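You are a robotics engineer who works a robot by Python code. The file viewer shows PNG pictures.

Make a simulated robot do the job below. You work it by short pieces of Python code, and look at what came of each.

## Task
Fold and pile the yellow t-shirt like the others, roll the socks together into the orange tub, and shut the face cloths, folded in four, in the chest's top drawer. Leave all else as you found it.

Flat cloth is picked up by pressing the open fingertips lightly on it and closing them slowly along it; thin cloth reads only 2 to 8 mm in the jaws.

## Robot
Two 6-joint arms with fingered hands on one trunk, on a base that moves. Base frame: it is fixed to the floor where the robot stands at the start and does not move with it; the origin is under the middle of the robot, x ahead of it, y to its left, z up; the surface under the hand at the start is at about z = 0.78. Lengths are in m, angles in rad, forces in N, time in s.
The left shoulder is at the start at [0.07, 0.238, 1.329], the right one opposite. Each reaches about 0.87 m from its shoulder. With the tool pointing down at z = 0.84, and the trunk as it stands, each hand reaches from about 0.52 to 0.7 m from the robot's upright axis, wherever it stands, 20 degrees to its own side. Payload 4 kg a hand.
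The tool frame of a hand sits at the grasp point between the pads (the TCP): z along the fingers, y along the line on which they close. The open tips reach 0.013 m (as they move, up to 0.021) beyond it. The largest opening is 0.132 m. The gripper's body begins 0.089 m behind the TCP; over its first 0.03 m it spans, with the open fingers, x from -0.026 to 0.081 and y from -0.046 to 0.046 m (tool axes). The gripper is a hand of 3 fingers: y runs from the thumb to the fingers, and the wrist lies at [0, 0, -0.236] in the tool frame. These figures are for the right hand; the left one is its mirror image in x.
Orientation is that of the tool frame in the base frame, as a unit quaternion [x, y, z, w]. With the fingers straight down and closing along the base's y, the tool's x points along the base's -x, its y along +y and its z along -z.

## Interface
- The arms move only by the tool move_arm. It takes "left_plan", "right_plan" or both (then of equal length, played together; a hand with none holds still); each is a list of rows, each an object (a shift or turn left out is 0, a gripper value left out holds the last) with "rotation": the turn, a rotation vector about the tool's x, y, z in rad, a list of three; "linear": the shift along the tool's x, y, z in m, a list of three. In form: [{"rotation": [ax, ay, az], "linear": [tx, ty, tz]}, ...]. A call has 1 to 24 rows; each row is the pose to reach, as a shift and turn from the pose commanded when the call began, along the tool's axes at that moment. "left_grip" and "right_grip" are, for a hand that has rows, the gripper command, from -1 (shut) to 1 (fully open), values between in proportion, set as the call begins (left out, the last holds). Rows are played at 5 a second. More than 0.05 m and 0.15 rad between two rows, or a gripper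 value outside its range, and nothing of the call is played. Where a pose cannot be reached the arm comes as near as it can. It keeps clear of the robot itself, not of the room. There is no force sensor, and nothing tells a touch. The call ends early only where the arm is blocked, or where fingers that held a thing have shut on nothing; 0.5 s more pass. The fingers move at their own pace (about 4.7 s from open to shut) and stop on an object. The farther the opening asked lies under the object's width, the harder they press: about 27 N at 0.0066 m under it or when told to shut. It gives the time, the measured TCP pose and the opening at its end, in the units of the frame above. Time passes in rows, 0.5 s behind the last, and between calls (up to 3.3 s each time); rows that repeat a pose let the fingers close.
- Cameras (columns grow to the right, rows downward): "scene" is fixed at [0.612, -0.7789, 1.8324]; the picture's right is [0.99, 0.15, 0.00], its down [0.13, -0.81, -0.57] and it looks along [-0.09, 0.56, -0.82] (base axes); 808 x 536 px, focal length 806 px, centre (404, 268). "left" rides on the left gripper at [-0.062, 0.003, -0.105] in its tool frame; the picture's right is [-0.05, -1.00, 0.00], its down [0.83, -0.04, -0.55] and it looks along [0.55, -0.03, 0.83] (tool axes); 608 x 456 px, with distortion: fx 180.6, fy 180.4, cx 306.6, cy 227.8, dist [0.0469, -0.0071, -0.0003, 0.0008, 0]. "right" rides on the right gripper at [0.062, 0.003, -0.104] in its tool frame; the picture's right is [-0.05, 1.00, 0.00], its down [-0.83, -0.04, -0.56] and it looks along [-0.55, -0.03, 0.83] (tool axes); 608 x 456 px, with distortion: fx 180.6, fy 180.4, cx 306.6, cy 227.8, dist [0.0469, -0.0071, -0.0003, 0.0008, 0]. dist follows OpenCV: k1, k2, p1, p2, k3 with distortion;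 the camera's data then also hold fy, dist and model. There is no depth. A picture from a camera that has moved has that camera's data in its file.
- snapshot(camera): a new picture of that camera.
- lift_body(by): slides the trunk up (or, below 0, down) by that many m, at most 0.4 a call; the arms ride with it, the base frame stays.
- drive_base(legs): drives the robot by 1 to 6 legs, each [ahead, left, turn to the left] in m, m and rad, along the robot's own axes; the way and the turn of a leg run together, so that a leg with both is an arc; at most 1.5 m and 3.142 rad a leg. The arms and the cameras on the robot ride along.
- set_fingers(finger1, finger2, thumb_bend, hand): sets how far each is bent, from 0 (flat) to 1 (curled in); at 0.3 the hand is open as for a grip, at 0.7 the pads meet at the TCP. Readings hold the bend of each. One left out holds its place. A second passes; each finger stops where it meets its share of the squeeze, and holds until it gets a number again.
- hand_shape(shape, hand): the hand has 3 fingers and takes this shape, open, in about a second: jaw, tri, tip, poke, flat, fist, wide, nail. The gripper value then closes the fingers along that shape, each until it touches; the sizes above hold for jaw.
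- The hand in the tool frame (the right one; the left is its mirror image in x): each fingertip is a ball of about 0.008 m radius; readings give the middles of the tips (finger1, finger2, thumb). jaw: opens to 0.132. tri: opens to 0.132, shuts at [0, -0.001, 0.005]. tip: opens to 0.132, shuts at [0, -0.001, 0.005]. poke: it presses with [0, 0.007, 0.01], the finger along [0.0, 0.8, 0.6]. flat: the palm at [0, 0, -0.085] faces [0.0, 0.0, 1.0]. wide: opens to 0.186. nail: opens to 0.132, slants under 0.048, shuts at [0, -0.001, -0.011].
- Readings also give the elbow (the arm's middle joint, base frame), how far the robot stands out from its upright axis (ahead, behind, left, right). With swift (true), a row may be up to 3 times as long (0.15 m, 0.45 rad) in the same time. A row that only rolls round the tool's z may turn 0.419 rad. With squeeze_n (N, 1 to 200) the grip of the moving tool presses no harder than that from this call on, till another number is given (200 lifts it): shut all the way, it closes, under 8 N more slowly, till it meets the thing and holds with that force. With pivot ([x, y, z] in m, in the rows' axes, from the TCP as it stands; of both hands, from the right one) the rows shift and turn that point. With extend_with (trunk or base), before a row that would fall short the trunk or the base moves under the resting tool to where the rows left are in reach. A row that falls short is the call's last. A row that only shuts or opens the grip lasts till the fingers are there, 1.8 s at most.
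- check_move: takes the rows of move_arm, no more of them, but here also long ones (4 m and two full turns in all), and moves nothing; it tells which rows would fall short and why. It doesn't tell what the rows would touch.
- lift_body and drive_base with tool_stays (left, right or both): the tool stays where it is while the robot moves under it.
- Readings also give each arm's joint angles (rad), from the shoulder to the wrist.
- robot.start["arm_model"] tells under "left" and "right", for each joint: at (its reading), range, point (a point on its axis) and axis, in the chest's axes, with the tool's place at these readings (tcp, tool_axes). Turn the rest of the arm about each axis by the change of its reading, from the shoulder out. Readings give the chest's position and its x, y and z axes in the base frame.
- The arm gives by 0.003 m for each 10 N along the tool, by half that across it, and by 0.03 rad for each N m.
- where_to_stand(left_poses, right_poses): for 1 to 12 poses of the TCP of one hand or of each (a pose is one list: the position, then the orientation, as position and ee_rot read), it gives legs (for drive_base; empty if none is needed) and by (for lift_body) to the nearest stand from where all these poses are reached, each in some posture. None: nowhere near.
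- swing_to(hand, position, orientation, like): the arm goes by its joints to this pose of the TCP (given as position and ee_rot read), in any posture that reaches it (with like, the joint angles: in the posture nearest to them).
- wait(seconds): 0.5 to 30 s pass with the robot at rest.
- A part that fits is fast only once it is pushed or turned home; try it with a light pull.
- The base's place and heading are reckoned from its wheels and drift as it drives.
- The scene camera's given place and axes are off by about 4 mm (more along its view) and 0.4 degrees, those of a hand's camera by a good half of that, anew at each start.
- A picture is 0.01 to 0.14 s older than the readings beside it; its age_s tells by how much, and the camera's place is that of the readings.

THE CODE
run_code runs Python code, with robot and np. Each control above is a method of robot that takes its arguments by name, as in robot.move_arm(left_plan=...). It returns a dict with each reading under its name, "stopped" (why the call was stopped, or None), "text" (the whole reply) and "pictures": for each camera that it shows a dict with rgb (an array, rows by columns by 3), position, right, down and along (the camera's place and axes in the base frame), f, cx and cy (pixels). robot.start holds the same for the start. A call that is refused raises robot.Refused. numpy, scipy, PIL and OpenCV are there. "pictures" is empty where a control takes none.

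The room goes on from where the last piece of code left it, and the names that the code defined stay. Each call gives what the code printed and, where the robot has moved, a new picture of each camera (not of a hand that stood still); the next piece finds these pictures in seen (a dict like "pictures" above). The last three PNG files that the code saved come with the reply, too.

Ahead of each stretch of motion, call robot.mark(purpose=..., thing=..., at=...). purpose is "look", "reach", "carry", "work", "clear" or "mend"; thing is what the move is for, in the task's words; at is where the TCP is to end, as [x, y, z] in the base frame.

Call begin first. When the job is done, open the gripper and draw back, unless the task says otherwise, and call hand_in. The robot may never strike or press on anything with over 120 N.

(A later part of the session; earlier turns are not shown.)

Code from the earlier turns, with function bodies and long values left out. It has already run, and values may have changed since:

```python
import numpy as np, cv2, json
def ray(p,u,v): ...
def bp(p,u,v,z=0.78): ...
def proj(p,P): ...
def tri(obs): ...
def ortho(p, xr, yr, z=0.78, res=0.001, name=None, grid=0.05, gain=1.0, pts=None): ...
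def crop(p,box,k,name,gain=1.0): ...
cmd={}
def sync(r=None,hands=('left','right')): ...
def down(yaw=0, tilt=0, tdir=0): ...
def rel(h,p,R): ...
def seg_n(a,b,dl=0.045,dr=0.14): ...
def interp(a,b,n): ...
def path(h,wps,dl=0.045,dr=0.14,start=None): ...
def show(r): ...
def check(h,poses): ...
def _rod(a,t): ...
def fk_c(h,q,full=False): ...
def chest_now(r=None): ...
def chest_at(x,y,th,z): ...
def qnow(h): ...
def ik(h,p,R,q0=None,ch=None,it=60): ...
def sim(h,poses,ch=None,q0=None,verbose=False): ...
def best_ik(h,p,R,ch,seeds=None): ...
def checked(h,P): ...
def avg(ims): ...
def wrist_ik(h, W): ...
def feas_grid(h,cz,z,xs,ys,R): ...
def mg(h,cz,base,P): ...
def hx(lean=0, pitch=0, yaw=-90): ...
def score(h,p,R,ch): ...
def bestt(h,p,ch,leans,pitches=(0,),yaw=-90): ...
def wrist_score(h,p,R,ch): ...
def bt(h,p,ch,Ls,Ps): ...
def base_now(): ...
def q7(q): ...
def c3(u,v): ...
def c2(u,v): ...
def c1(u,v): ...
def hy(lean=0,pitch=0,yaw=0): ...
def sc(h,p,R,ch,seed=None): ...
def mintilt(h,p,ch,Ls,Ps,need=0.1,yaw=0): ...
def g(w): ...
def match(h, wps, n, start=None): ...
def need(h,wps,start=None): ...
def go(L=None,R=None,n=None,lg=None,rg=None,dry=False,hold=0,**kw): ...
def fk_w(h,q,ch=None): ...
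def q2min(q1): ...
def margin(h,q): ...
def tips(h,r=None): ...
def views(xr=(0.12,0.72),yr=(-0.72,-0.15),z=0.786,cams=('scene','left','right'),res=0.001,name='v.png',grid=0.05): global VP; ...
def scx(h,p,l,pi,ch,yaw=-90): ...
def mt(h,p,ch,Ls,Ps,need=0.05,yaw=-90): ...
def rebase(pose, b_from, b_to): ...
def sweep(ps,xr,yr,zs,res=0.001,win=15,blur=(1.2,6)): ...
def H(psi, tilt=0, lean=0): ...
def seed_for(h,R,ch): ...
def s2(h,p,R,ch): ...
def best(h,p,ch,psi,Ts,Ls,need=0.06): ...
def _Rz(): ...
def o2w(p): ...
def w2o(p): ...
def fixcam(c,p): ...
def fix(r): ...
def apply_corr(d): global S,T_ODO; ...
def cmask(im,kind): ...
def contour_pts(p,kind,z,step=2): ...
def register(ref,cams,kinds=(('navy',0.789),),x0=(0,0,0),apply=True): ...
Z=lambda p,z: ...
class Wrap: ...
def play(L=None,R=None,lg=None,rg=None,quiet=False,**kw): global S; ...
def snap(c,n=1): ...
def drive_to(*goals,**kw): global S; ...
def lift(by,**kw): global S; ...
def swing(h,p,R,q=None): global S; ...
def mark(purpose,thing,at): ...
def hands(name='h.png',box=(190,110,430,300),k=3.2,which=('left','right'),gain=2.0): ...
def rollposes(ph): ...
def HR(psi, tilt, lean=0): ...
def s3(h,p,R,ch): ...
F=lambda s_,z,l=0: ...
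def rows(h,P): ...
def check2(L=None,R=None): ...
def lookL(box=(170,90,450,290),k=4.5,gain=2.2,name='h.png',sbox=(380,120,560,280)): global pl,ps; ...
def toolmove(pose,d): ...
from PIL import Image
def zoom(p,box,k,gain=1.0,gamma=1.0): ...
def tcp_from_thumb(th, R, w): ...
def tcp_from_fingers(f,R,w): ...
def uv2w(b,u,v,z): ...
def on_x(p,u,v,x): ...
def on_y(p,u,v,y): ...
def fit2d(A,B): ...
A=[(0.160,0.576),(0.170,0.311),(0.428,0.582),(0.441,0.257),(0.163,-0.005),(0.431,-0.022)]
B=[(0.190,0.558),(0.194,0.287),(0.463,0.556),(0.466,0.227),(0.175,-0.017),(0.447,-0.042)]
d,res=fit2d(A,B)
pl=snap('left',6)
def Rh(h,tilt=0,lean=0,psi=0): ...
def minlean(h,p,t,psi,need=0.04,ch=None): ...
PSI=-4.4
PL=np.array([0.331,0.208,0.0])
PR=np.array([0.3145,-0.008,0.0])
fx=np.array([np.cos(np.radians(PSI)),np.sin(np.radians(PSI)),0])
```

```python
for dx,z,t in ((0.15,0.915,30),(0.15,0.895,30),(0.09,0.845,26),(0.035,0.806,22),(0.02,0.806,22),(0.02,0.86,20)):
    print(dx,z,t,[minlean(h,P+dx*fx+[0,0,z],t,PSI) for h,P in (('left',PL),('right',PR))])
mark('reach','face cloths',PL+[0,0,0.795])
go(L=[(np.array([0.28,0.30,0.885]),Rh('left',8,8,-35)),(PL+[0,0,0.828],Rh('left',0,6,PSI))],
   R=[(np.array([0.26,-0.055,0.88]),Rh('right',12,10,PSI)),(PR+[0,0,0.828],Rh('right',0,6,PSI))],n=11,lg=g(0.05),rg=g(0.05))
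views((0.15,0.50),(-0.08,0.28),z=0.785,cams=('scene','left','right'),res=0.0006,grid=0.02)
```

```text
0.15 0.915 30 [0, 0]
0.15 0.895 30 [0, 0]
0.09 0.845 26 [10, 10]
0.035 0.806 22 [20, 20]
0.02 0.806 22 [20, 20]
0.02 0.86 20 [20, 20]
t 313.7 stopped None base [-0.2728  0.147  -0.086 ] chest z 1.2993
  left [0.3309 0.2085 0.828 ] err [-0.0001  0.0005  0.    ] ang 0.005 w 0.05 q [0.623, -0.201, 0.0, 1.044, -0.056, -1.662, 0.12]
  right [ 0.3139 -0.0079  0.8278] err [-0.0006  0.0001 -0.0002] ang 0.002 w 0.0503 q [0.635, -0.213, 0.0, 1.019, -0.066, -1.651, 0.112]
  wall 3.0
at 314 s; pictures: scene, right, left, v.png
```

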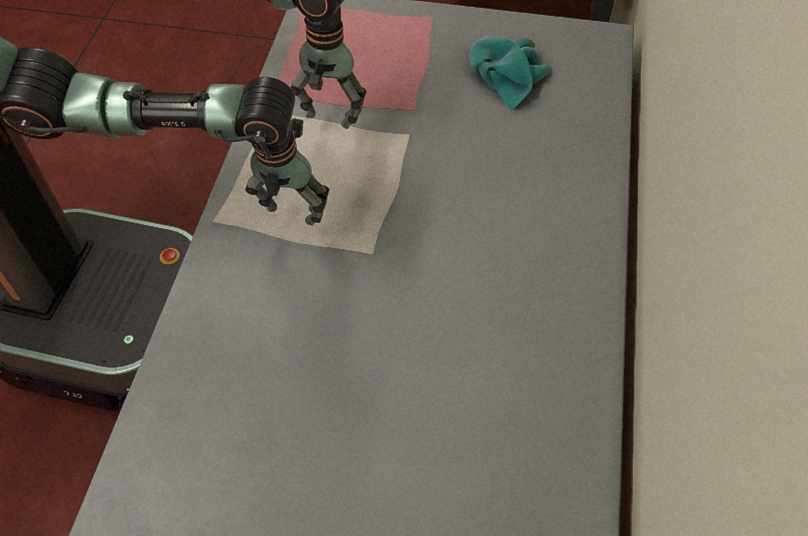

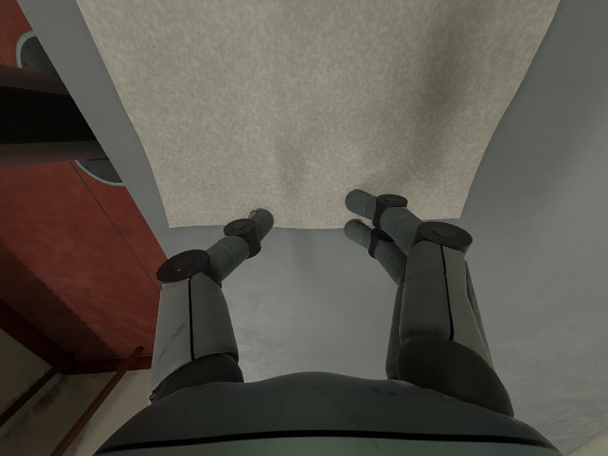

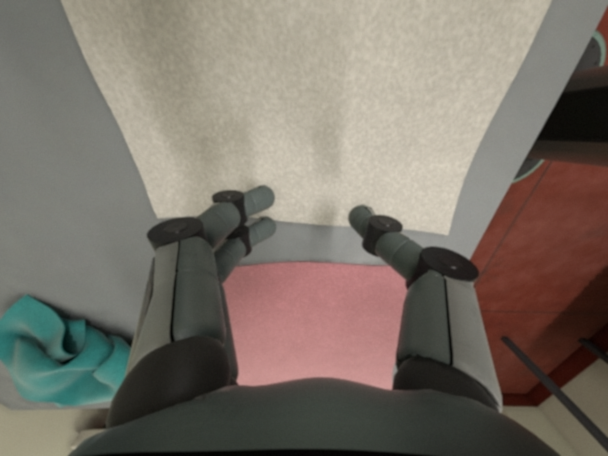

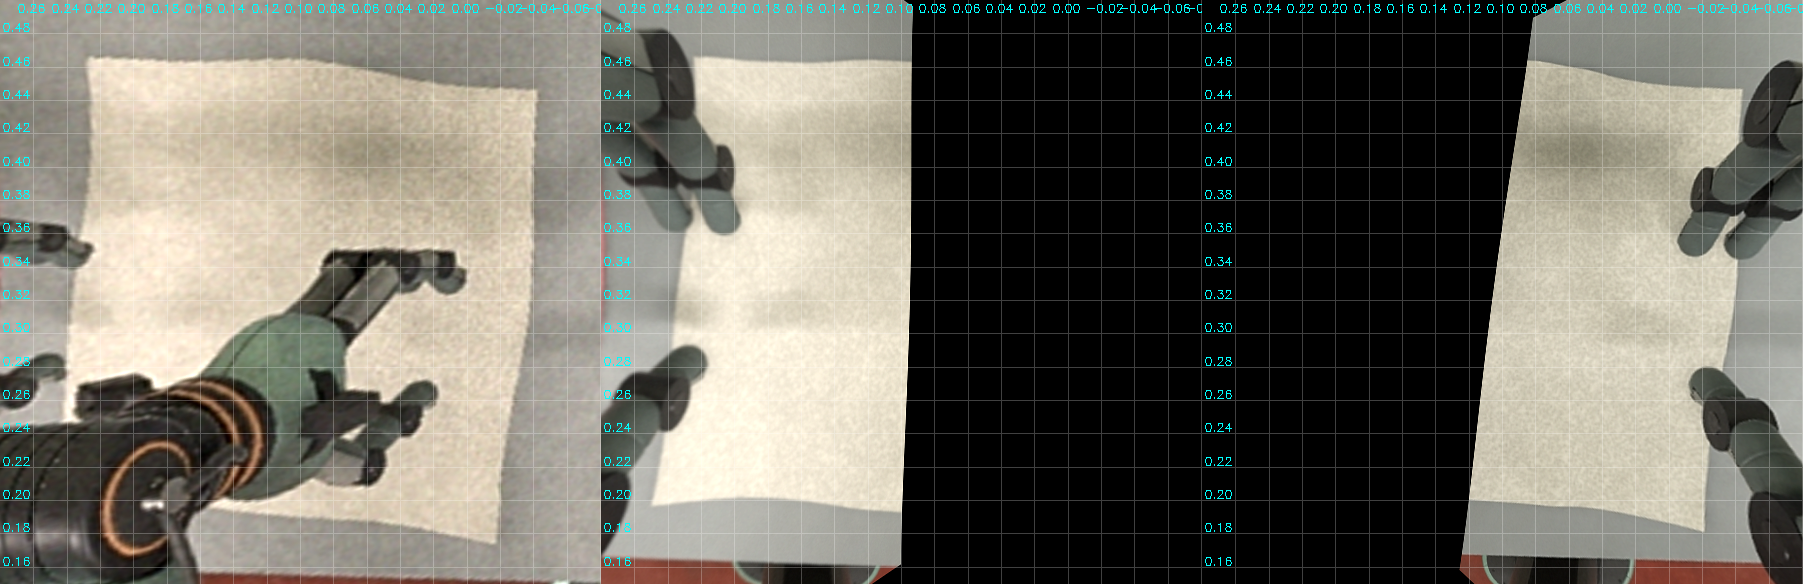

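```python
PL=np.array([0.332,0.208,0.0]); PR=np.array([0.3165,-0.010,0.0])
RL0=Rh('left',0,3,PSI); RR0=Rh('right',0,4,PSI)
go(L=[(PL+[0,0,0.7952],RL0)],R=[(PR+[0,0,0.7952],RR0)],n=4)
print(tips('left'),tips('right'))
mark('work','face cloths',PL+[0,0,0.795])
go(L=[(PL+[0,0,0.7956],RL0)],R=[(PR+[0,0,0.7956],RR0)],n=10,lg=-1,rg=-1,squeeze_n=15)
print(tips('left'),tips('right'))
hands()
```

```text
t 314.9 stopped None base [-0.2728  0.147  -0.086 ] chest z 1.2995
  left [0.3328 0.2086 0.7954] err [0.0008 0.0006 0.0002] ang 0.005 w 0.05 q [0.649, -0.211, 0.0, 0.895, -0.115, -1.548, 0.14]
  right [ 0.3166 -0.0101  0.7954] err [ 0.0001 -0.0001  0.0002] ang 0.001 w 0.0503 q [0.658, -0.211, 0.0, 0.878, -0.096, -1.536, 0.122]
  wall 1.9
[[0.3638 0.1939 0.7907]
 [0.3649 0.2184 0.7895]
 [0.2988 0.2106 0.7914]] [[ 0.3494 -0.0006  0.792 ]
 [ 0.3483 -0.024   0.7895]
 [ 0.2824 -0.007   0.7909]]
t 319.8 stopped None base [-0.2728  0.147  -0.086 ] chest z 1.2994
  left [0.3322 0.2079 0.7957] err [ 0.0002 -0.0001  0.0001] ang 0.002 w 0.0 q [0.646, -0.211, 0.0, 0.901, -0.117, -1.55, 0.14]
  right [ 0.3161 -0.0096  0.7958] err [-0.0004  0.0004  0.0002] ang 0.001 w 0.0 q [0.658, -0.211, 0.0, 0.878, -0.096, -1.536, 0.122]
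  wall 20.0
[[0.3343 0.1949 0.7914]
 [0.3367 0.2196 0.7902]
 [0.323  0.208  0.7916]] [[ 0.3223  0.0022  0.79  ]
 [ 0.3224 -0.0216  0.79  ]
 [ 0.3096 -0.0091  0.7909]]
at 320 s; pictures: scene, right, left, h.png
```

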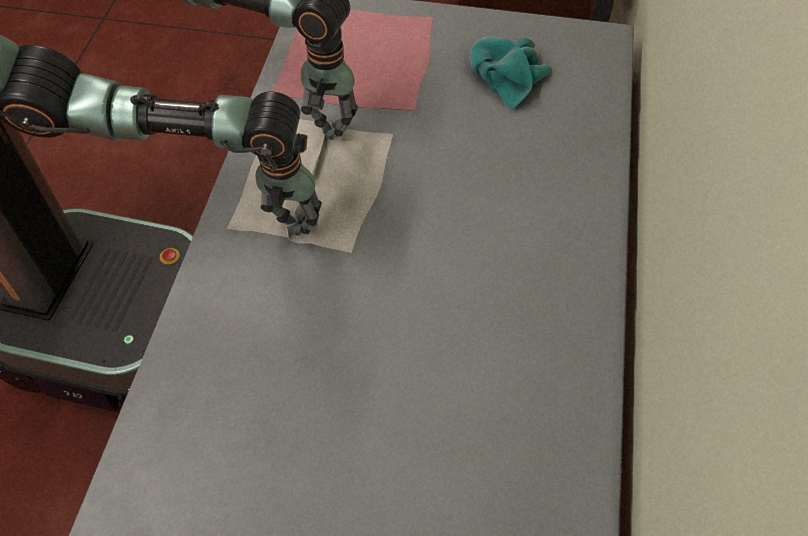

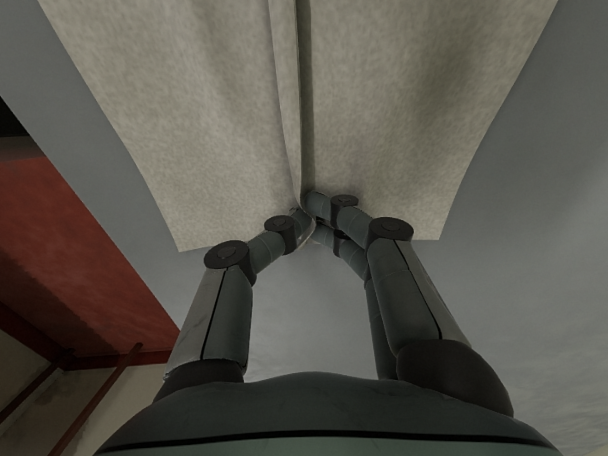

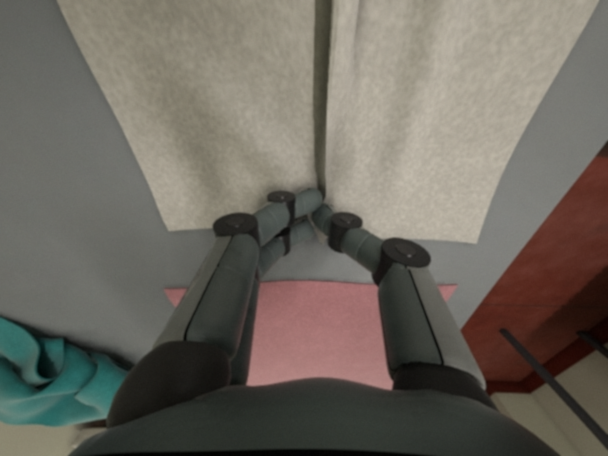

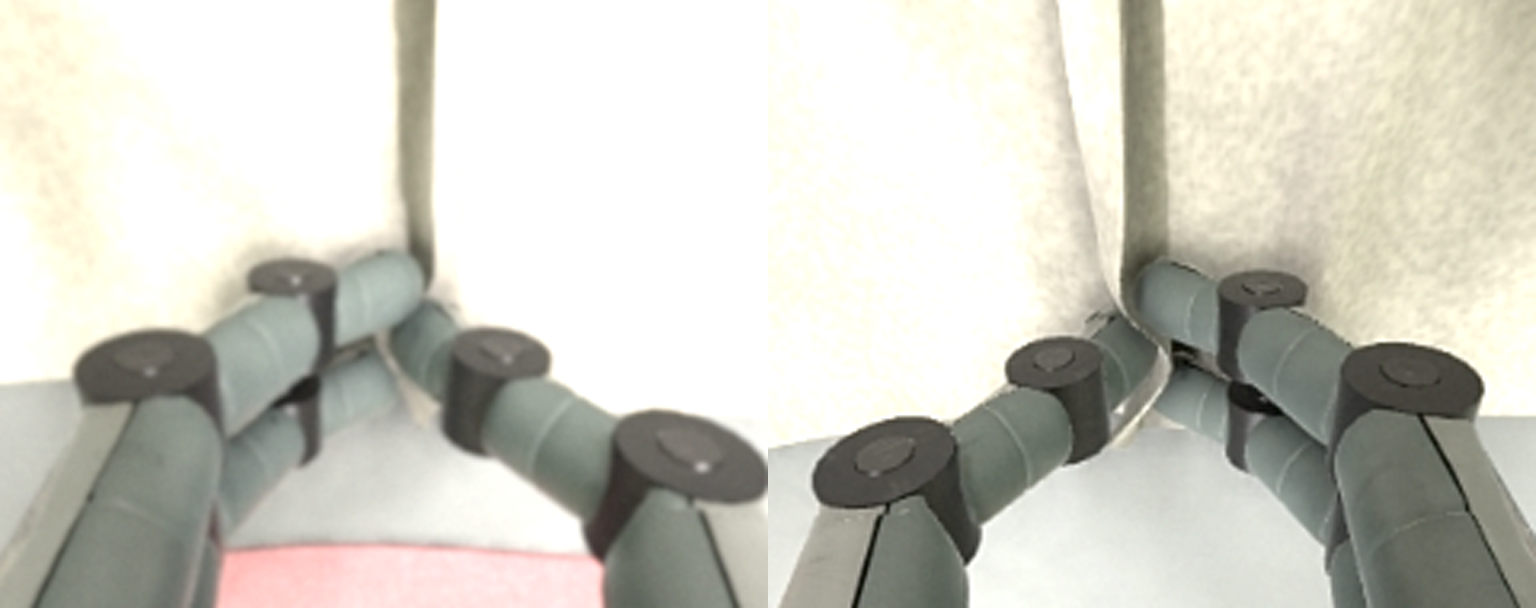

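```python
fy=np.array([-fx[1],fx[0],0])
def both(wps,spread=0.001):
    return ([(PL+dx*fx+spread*fy+[0,0,z],Rh('left',t,l,PSI)) for dx,z,t,l in wps],[(PR+dx*fx-spread*fy+[0,0,z],Rh('right',t,l,PSI)) for dx,z,t,l in wps])
L_,R_=both([(0.02,0.835,5,7),(0.08,0.89,18,8),(0.125,0.915,26,6)])
mark('work','face cloths',PL+0.01*fx+[0,0,0.806])
go(L=L_,R=R_,n=8)
ps=snap('scene',3)
Image.fromarray(zoom(ps,(250,0,520,260),3.5,1.5)).save('a.png')
```

```text
t 321.9 stopped None base [-0.2728  0.147  -0.086 ] chest z 1.2993
  left [0.4572 0.1991 0.9154] err [ 0.0005 -0.0003  0.0004] ang 0.004 w 0.0 q [0.731, -0.206, 0.0, 1.063, -0.106, -1.333, 0.134]
  right [ 0.441  -0.0203  0.914 ] err [-0.0001  0.0003 -0.001 ] ang 0.005 w 0.0 q [0.75, -0.213, 0.0, 1.023, -0.106, -1.321, 0.124]
  wall 10.6
at 322 s; pictures: scene, right, left, a.png
```

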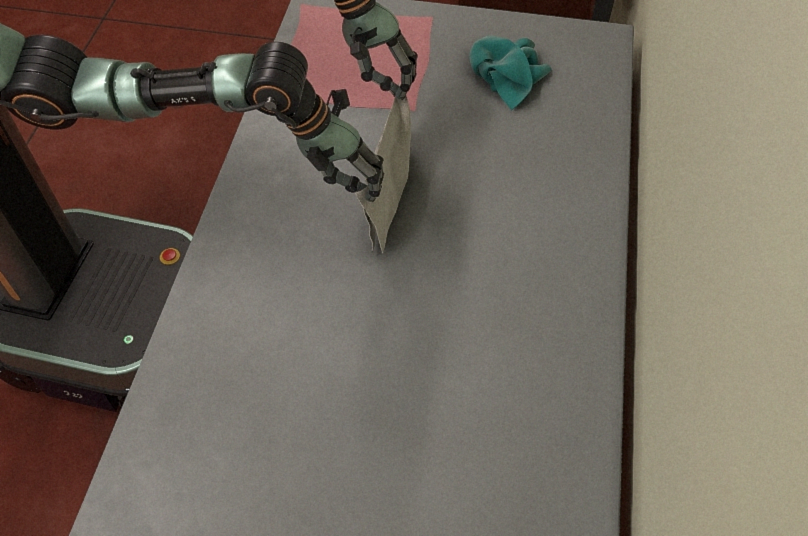

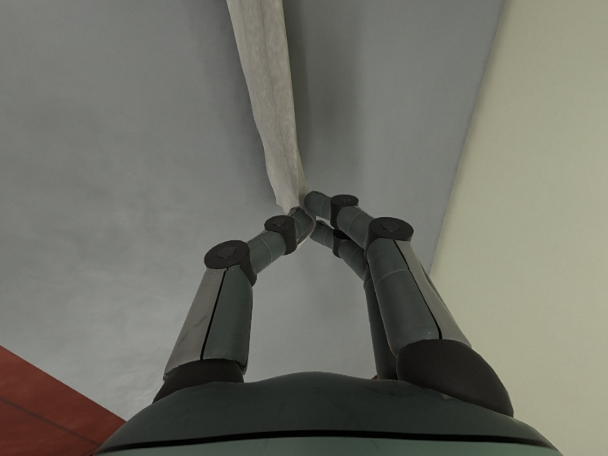

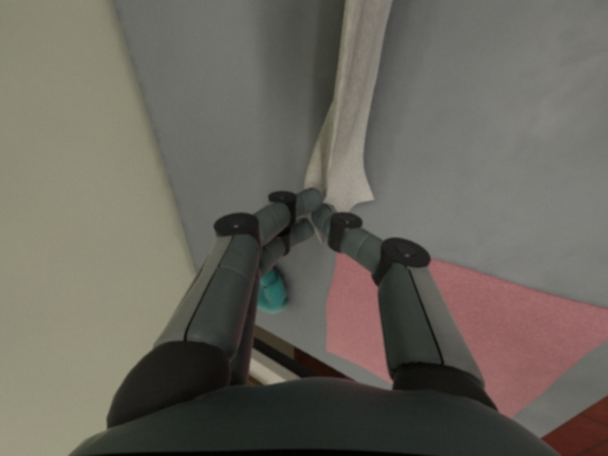

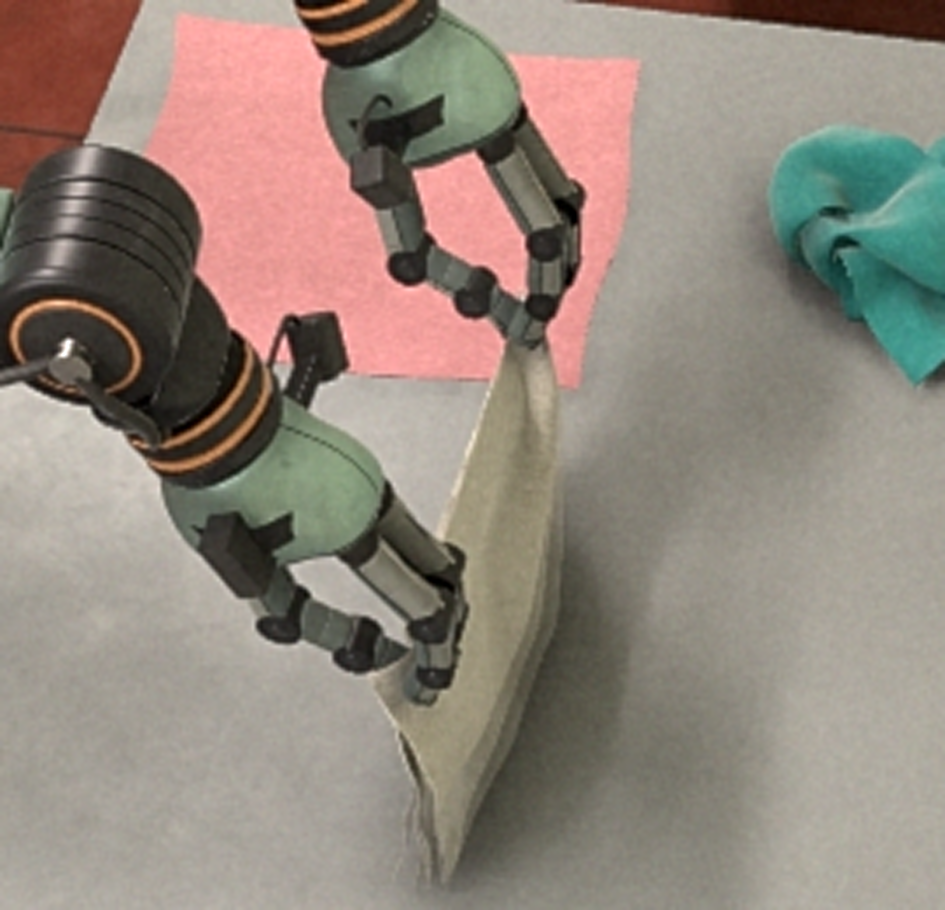

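```python
pl=snap('left',2); pr=snap('right',2)
print('right corners',on_y(ps,250+445/3.5,882/3.5,-0.047),on_y(ps,250+420/3.5,882/3.5,-0.045))
print('left near corner',[np.round(bp(pl,374,199,z),3).tolist() for z in (0.785,0.795,0.805)])
print('left far',[np.round(bp(pl,305,178,z),3).tolist() for z in (0.785,0.795,0.805)])
print('right near corner',[np.round(bp(pr,283,212,z),3).tolist() for z in (0.785,0.795,0.805)])
print(tri([(ps,250+420/3.5,882/3.5),(pr,283,212)]))
hands(box=(200,0,420,260),k=3.2,gain=1.4)
```

```text
right corners [ 0.4556 -0.047   0.7987] [ 0.4436 -0.045   0.7934]
left near corner [[0.428, 0.216, 0.785], [0.427, 0.213, 0.795], [0.426, 0.21, 0.805]]
left far [[0.523, 0.201, 0.785], [0.518, 0.198, 0.795], [0.513, 0.196, 0.805]]
right near corner [[0.457, -0.067, 0.785], [0.455, -0.063, 0.795], [0.452, -0.058, 0.805]]
(array([ 0.4485, -0.0565,  0.8109]), [0.002271291941263842, 0.0022712919412637943])
at 324 s; pictures: h.png
```

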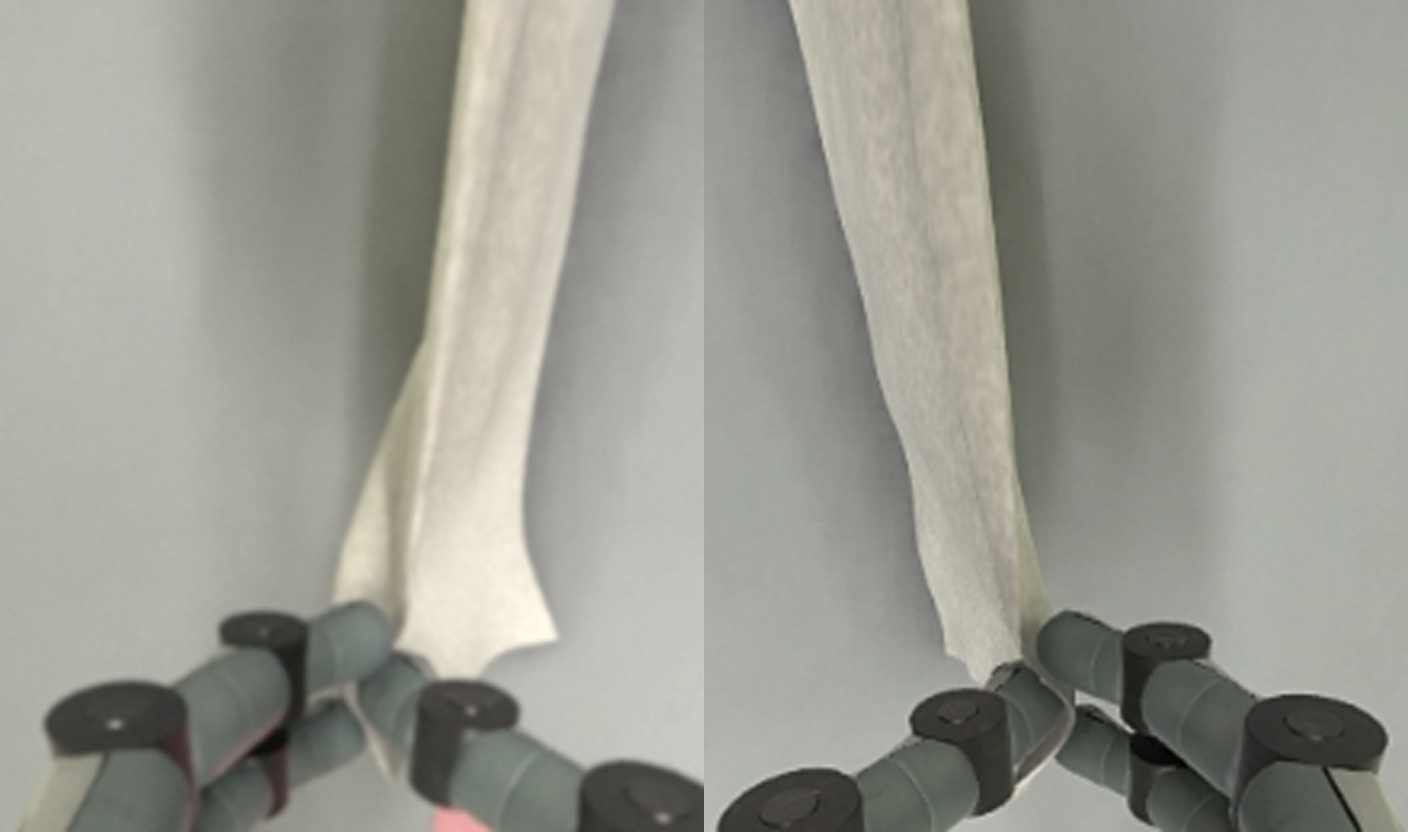

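```python
L_,R_=both([(0.105,0.901,26,9),(0.07,0.883,26,15),(0.03,0.845,25,22),(-0.005,0.809,24,25),(-0.014,0.804,24,26)])
go(L=L_,R=R_,n=12)
tl=tips('left'); tr=tips('right'); print(tl,tr)
views((0.22,0.50),(-0.08,0.28),z=0.785,cams=('scene','left','right'),res=0.0006,grid=0.02)
```

```text
t 326.8 stopped None base [-0.2728  0.147  -0.086 ] chest z 1.2994
  left [0.3181 0.21   0.804 ] err [-0.     -0.0001  0.    ] ang 0.002 w 0.0 q [0.211, -0.082, 0.0, 1.471, 0.347, -1.243, 0.07]
  right [ 0.3017 -0.0098  0.8034] err [-0.0008  0.0001 -0.0006] ang 0.006 w 0.0 q [0.227, -0.091, 0.0, 1.449, 0.342, -1.248, 0.052]
  wall 12.9
[[0.3203 0.1969 0.8061]
 [0.3253 0.2193 0.7965]
 [0.3119 0.2079 0.7973]] [[ 0.3102  0.0019  0.8049]
 [ 0.3076 -0.0208  0.7963]
 [ 0.2982 -0.0067  0.798 ]]
at 327 s; pictures: scene, right, left, v.png
```

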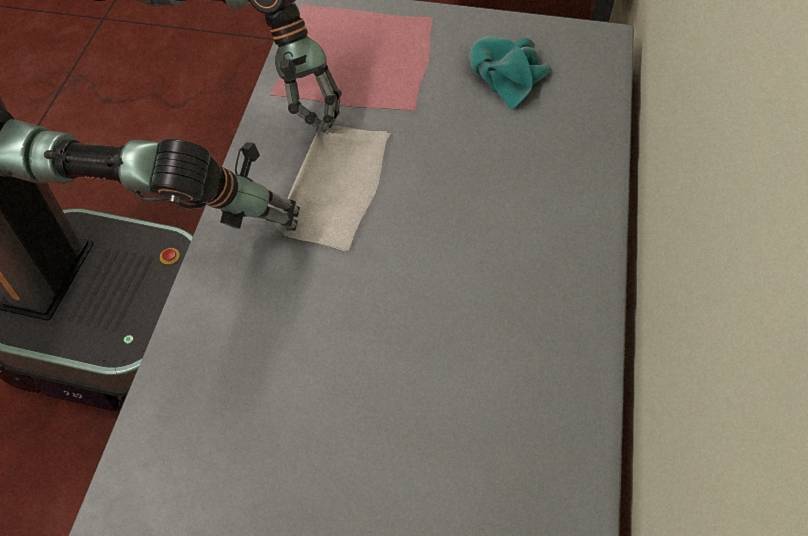

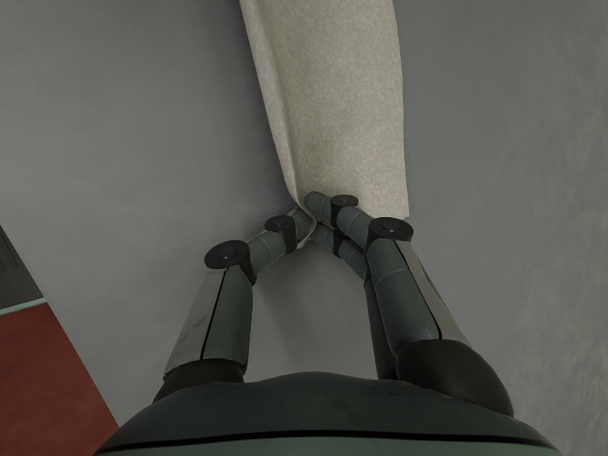

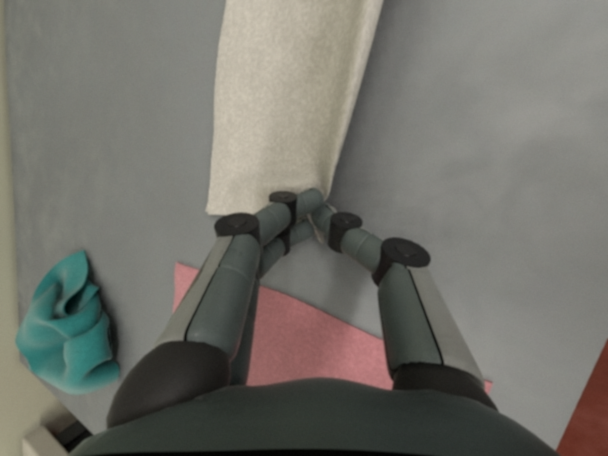

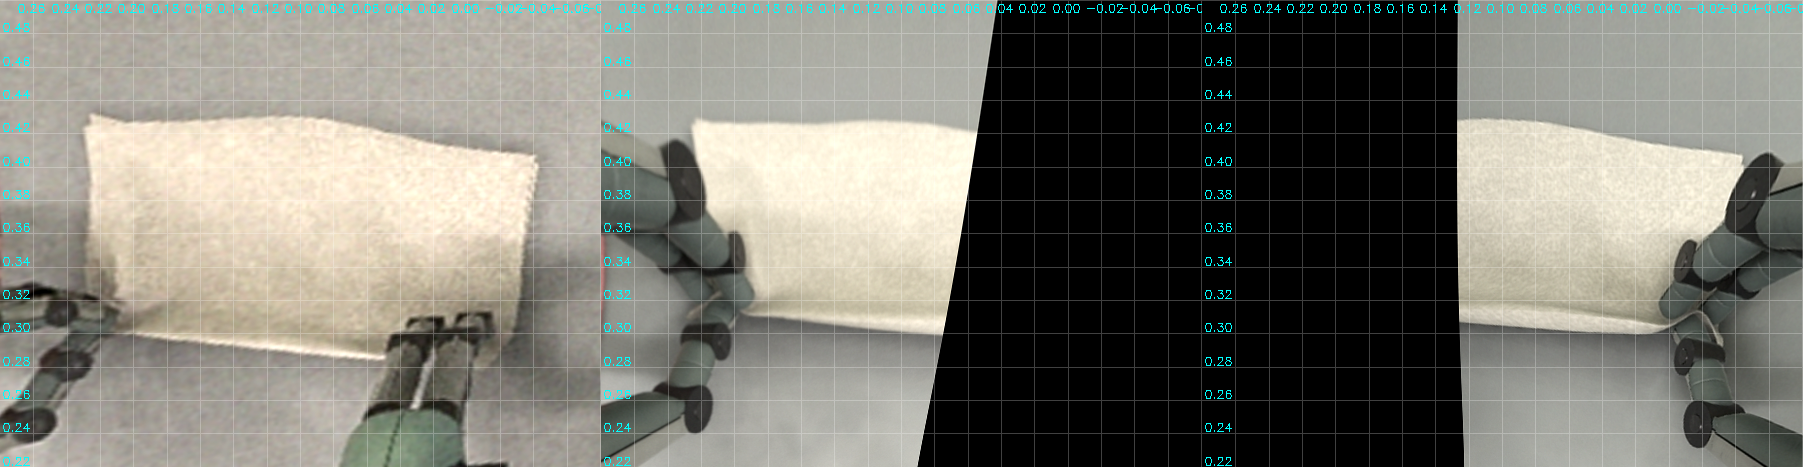

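```python
L_,R_=both([(-0.040,0.809,13,25)])
mark('clear','face cloths',PL+[0,0,0.85])
go(L=L_,R=R_,n=6,lg=g(0.038),rg=g(0.038))
L_,R_=both([(-0.040,0.835,10,24),(0.0,0.85,2,10)])
go(L=L_,R=R_,n=4,lg=g(0.05),rg=g(0.05))
views((0.22,0.50),(-0.08,0.28),z=0.785,cams=('scene','left','right'),res=0.0006,grid=0.02)
```

```text
t 328.4 stopped None base [-0.2728  0.147  -0.086 ] chest z 1.2993
  left [0.2926 0.2126 0.8087] err [ 0.0004  0.0005 -0.0003] ang 0.005 w 0.0392 q [0.272, -0.07, 0.0, 1.454, 0.356, -1.48, 0.079]
  right [ 0.2753 -0.0085  0.8087] err [-0.0012 -0.0006 -0.0003] ang 0.006 w 0.0381 q [0.281, -0.08, 0.0, 1.442, 0.346, -1.48, 0.061]
  wall 4.8
t 329.8 stopped None base [-0.2728  0.147  -0.086 ] chest z 1.2993
  left [0.3319 0.2091 0.8502] err [-0.0002  0.0001  0.0002] ang 0.005 w 0.0503 q [0.593, -0.18, 0.0, 1.161, 0.019, -1.71, 0.112]
  right [ 0.3155 -0.0111  0.8497] err [-0.0009 -0.0001 -0.0003] ang 0.007 w 0.0496 q [0.607, -0.185, 0.0, 1.133, 0.023, -1.7, 0.099]
  wall 1.6
at 330 s; pictures: scene, right, left, v.png
```

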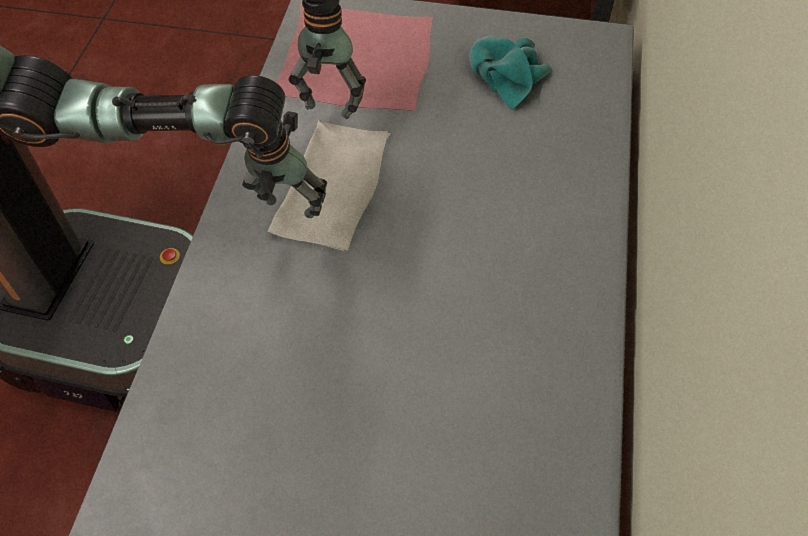

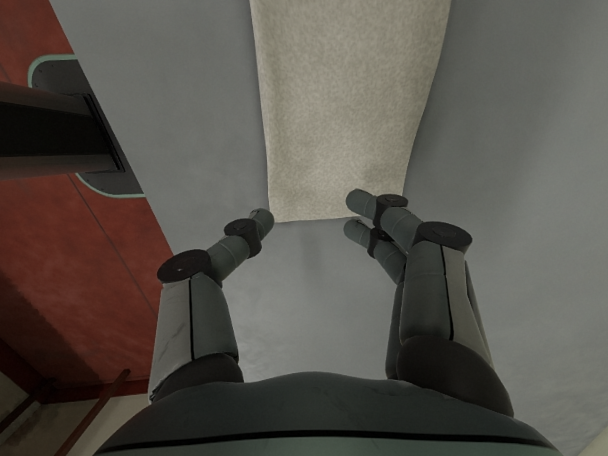

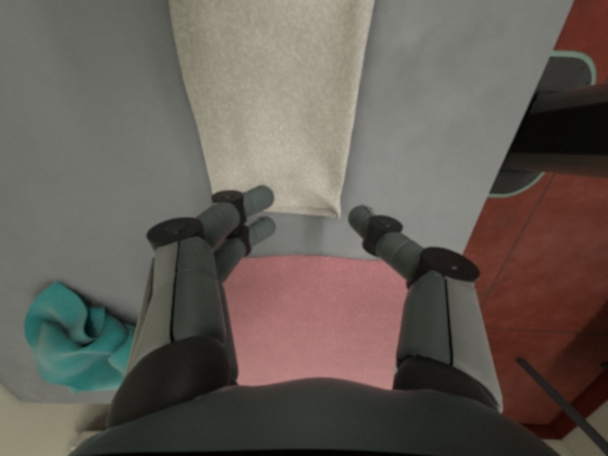

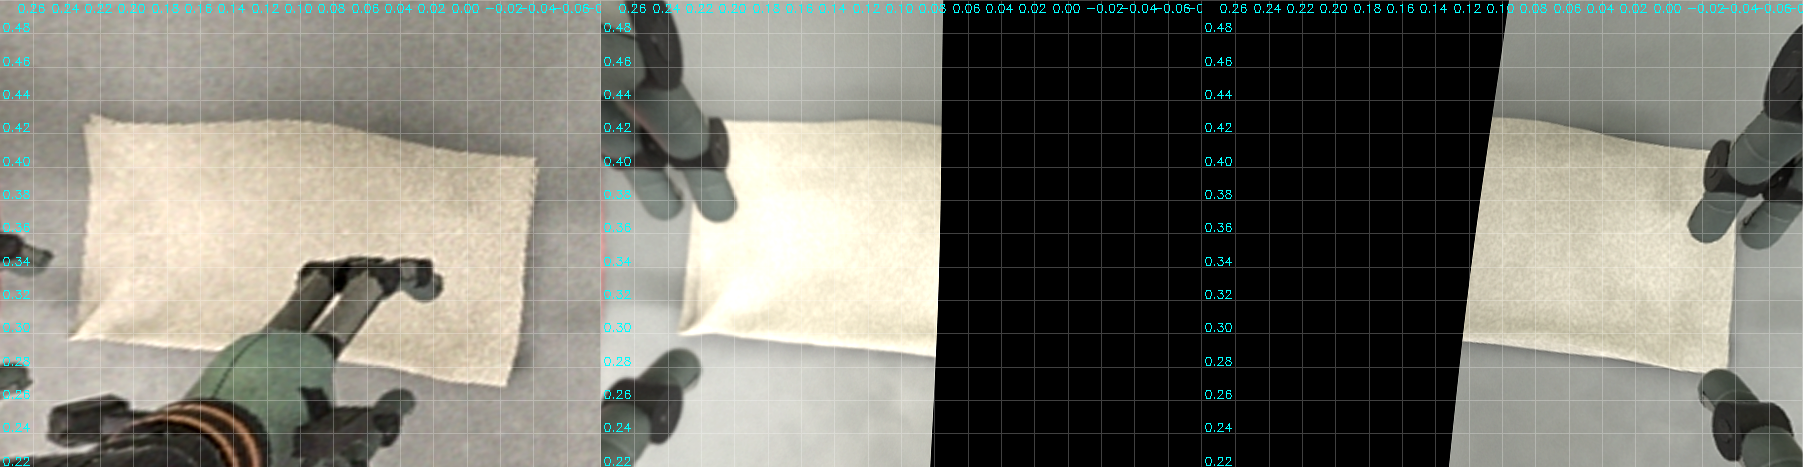

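```python
mark('reach','face cloths',[0.33,0.526,0.795])
drive_to((-0.268,0.414,0.3))
print(cmd['left'][0],cmd['right'][0])
views((0.15,0.50),(0.24,0.60),z=0.785,cams=('scene','left','right'),res=0.0006,grid=0.02)
```

```text
legs [[-0.006  0.267  0.091]]
t 332.2 stopped None base [-0.2684  0.4206  0.01  ] chest z 1.2993
  left [0.3269 0.5385 0.8495] err [0. 0. 0.] ang 0.000 w 0.0503 q [0.593, -0.178, 0.0, 1.161, 0.021, -1.709, 0.112]
  right [0.3316 0.3167 0.8495] err [0. 0. 0.] ang 0.000 w 0.0496 q [0.609, -0.185, 0.0, 1.133, 0.017, -1.698, 0.099]
[0.3269 0.5385 0.8495] [0.3316 0.3167 0.8495]
at 332 s; pictures: scene, right, left, v.png
```

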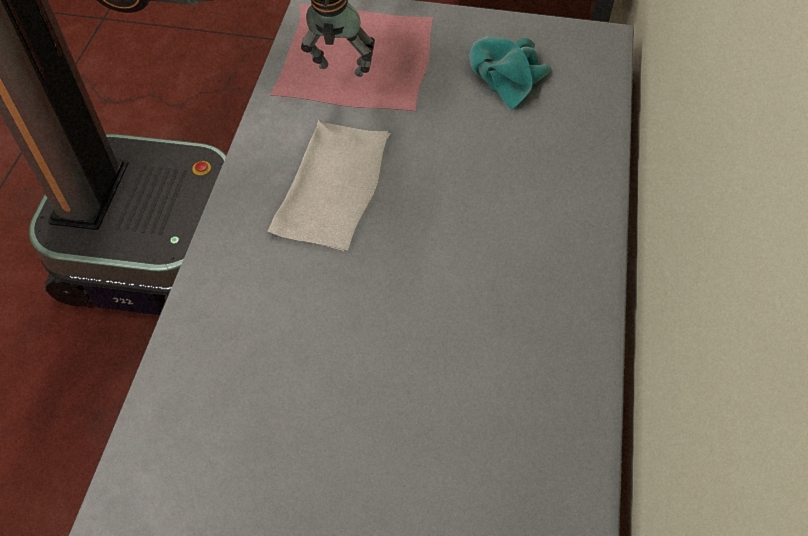

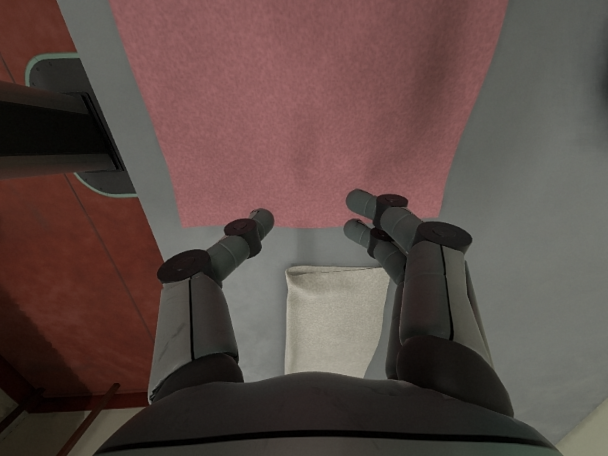

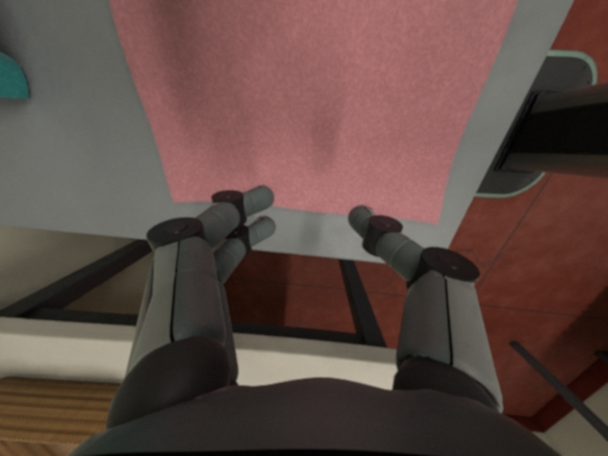

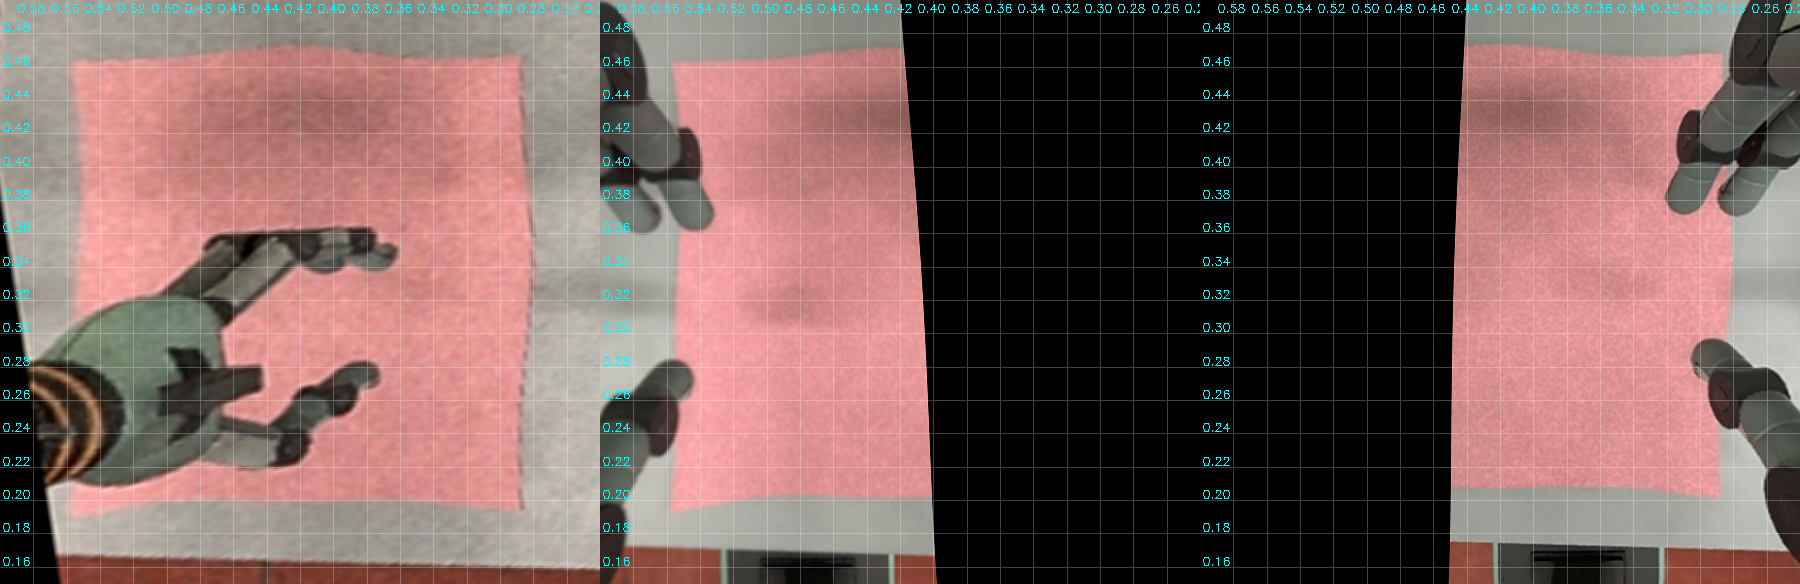

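```python
PSI=1.0
fx=np.array([np.cos(np.radians(PSI)),np.sin(np.radians(PSI)),0]); fy=np.array([-fx[1],fx[0],0])
PL=np.array([0.3305,0.527,0.0]); PR=np.array([0.3345,0.309,0.0])
print([minlean(h,P+[0,0,0.795],0,PSI) for h,P in (('left',PL),('right',PR))])
RL0=Rh('left',0,5,PSI); RR0=Rh('right',0,2,PSI)
go(L=[(PL+[0,0,0.815],Rh('left',0,7,PSI)),(PL+[0,0,0.7952],RL0)],R=[(PR+[0,0,0.815],Rh('right',0,4,PSI)),(PR+[0,0,0.7952],RR0)],n=5)
mark('work','face cloths',PL+[0,0,0.795])
go(L=[(PL+[0,0,0.7956],RL0)],R=[(PR+[0,0,0.7956],RR0)],n=10,lg=-1,rg=-1)
print(tips('left'),tips('right'))
L_,R_=both([(0.02,0.835,5,10),(0.08,0.89,18,10),(0.125,0.918,26,8)])
go(L=L_,R=R_,n=8)
ps=snap('scene',3); pl=snap('left',6); pr=snap('right',6)
Image.fromarray(zoom(pr,(330,0,608,200),4,1.7)).save('a.png')
Image.fromarray(zoom(pl,(0,0,400,456),2.4,1.5)).save('b.png')
```

```text
[4, 0]
t 334.4 stopped None base [-0.2685  0.4208  0.01  ] chest z 1.2994
  left [0.3301 0.526  0.7958] err [-0.0004 -0.001   0.0006] ang 0.005 w 0.0503 q [0.654, -0.213, 0.0, 0.883, -0.082, -1.531, 0.14]
  right [0.3339 0.3083 0.7955] err [-0.0006 -0.0007  0.0003] ang 0.004 w 0.05 q [0.663, -0.209, 0.0, 0.869, -0.131, -1.534, 0.122]
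  wall 4.3
t 339.4 stopped None base [-0.2685  0.4208  0.01  ] chest z 1.2994
  left [0.3301 0.5252 0.7964] err [-0.0004 -0.0018  0.0008] ang 0.005 w 0.0 q [0.658, -0.213, 0.0, 0.88, -0.08, -1.532, 0.14]
  right [0.3336 0.3088 0.796 ] err [-0.0009 -0.0002  0.0004] ang 0.004 w 0.0 q [0.667, -0.209, 0.0, 0.867, -0.129, -1.536, 0.122]
  wall 22.9
[[0.3367 0.513  0.7914]
 [0.3364 0.5368 0.791 ]
 [0.3254 0.525  0.7918]] [[0.3369 0.3208 0.7912]
 [0.3397 0.2971 0.7896]
 [0.3249 0.3086 0.7915]]
t 341.5 stopped None base [-0.2685  0.4208  0.01  ] chest z 1.2993
  left [0.4549 0.5285 0.9181] err [-0.0006 -0.0017  0.0001] ang 0.004 w 0.0 q [0.747, -0.209, 0.0, 1.04, -0.079, -1.326, 0.147]
  right [0.4587 0.3095 0.9175] err [-0.0008 -0.0007 -0.0005] ang 0.005 w 0.0 q [0.754, -0.18, 0.0, 1.035, -0.042, -1.332, 0.117]
  wall 11.7
at 343 s; pictures: scene, right, left, a.png, b.png
```

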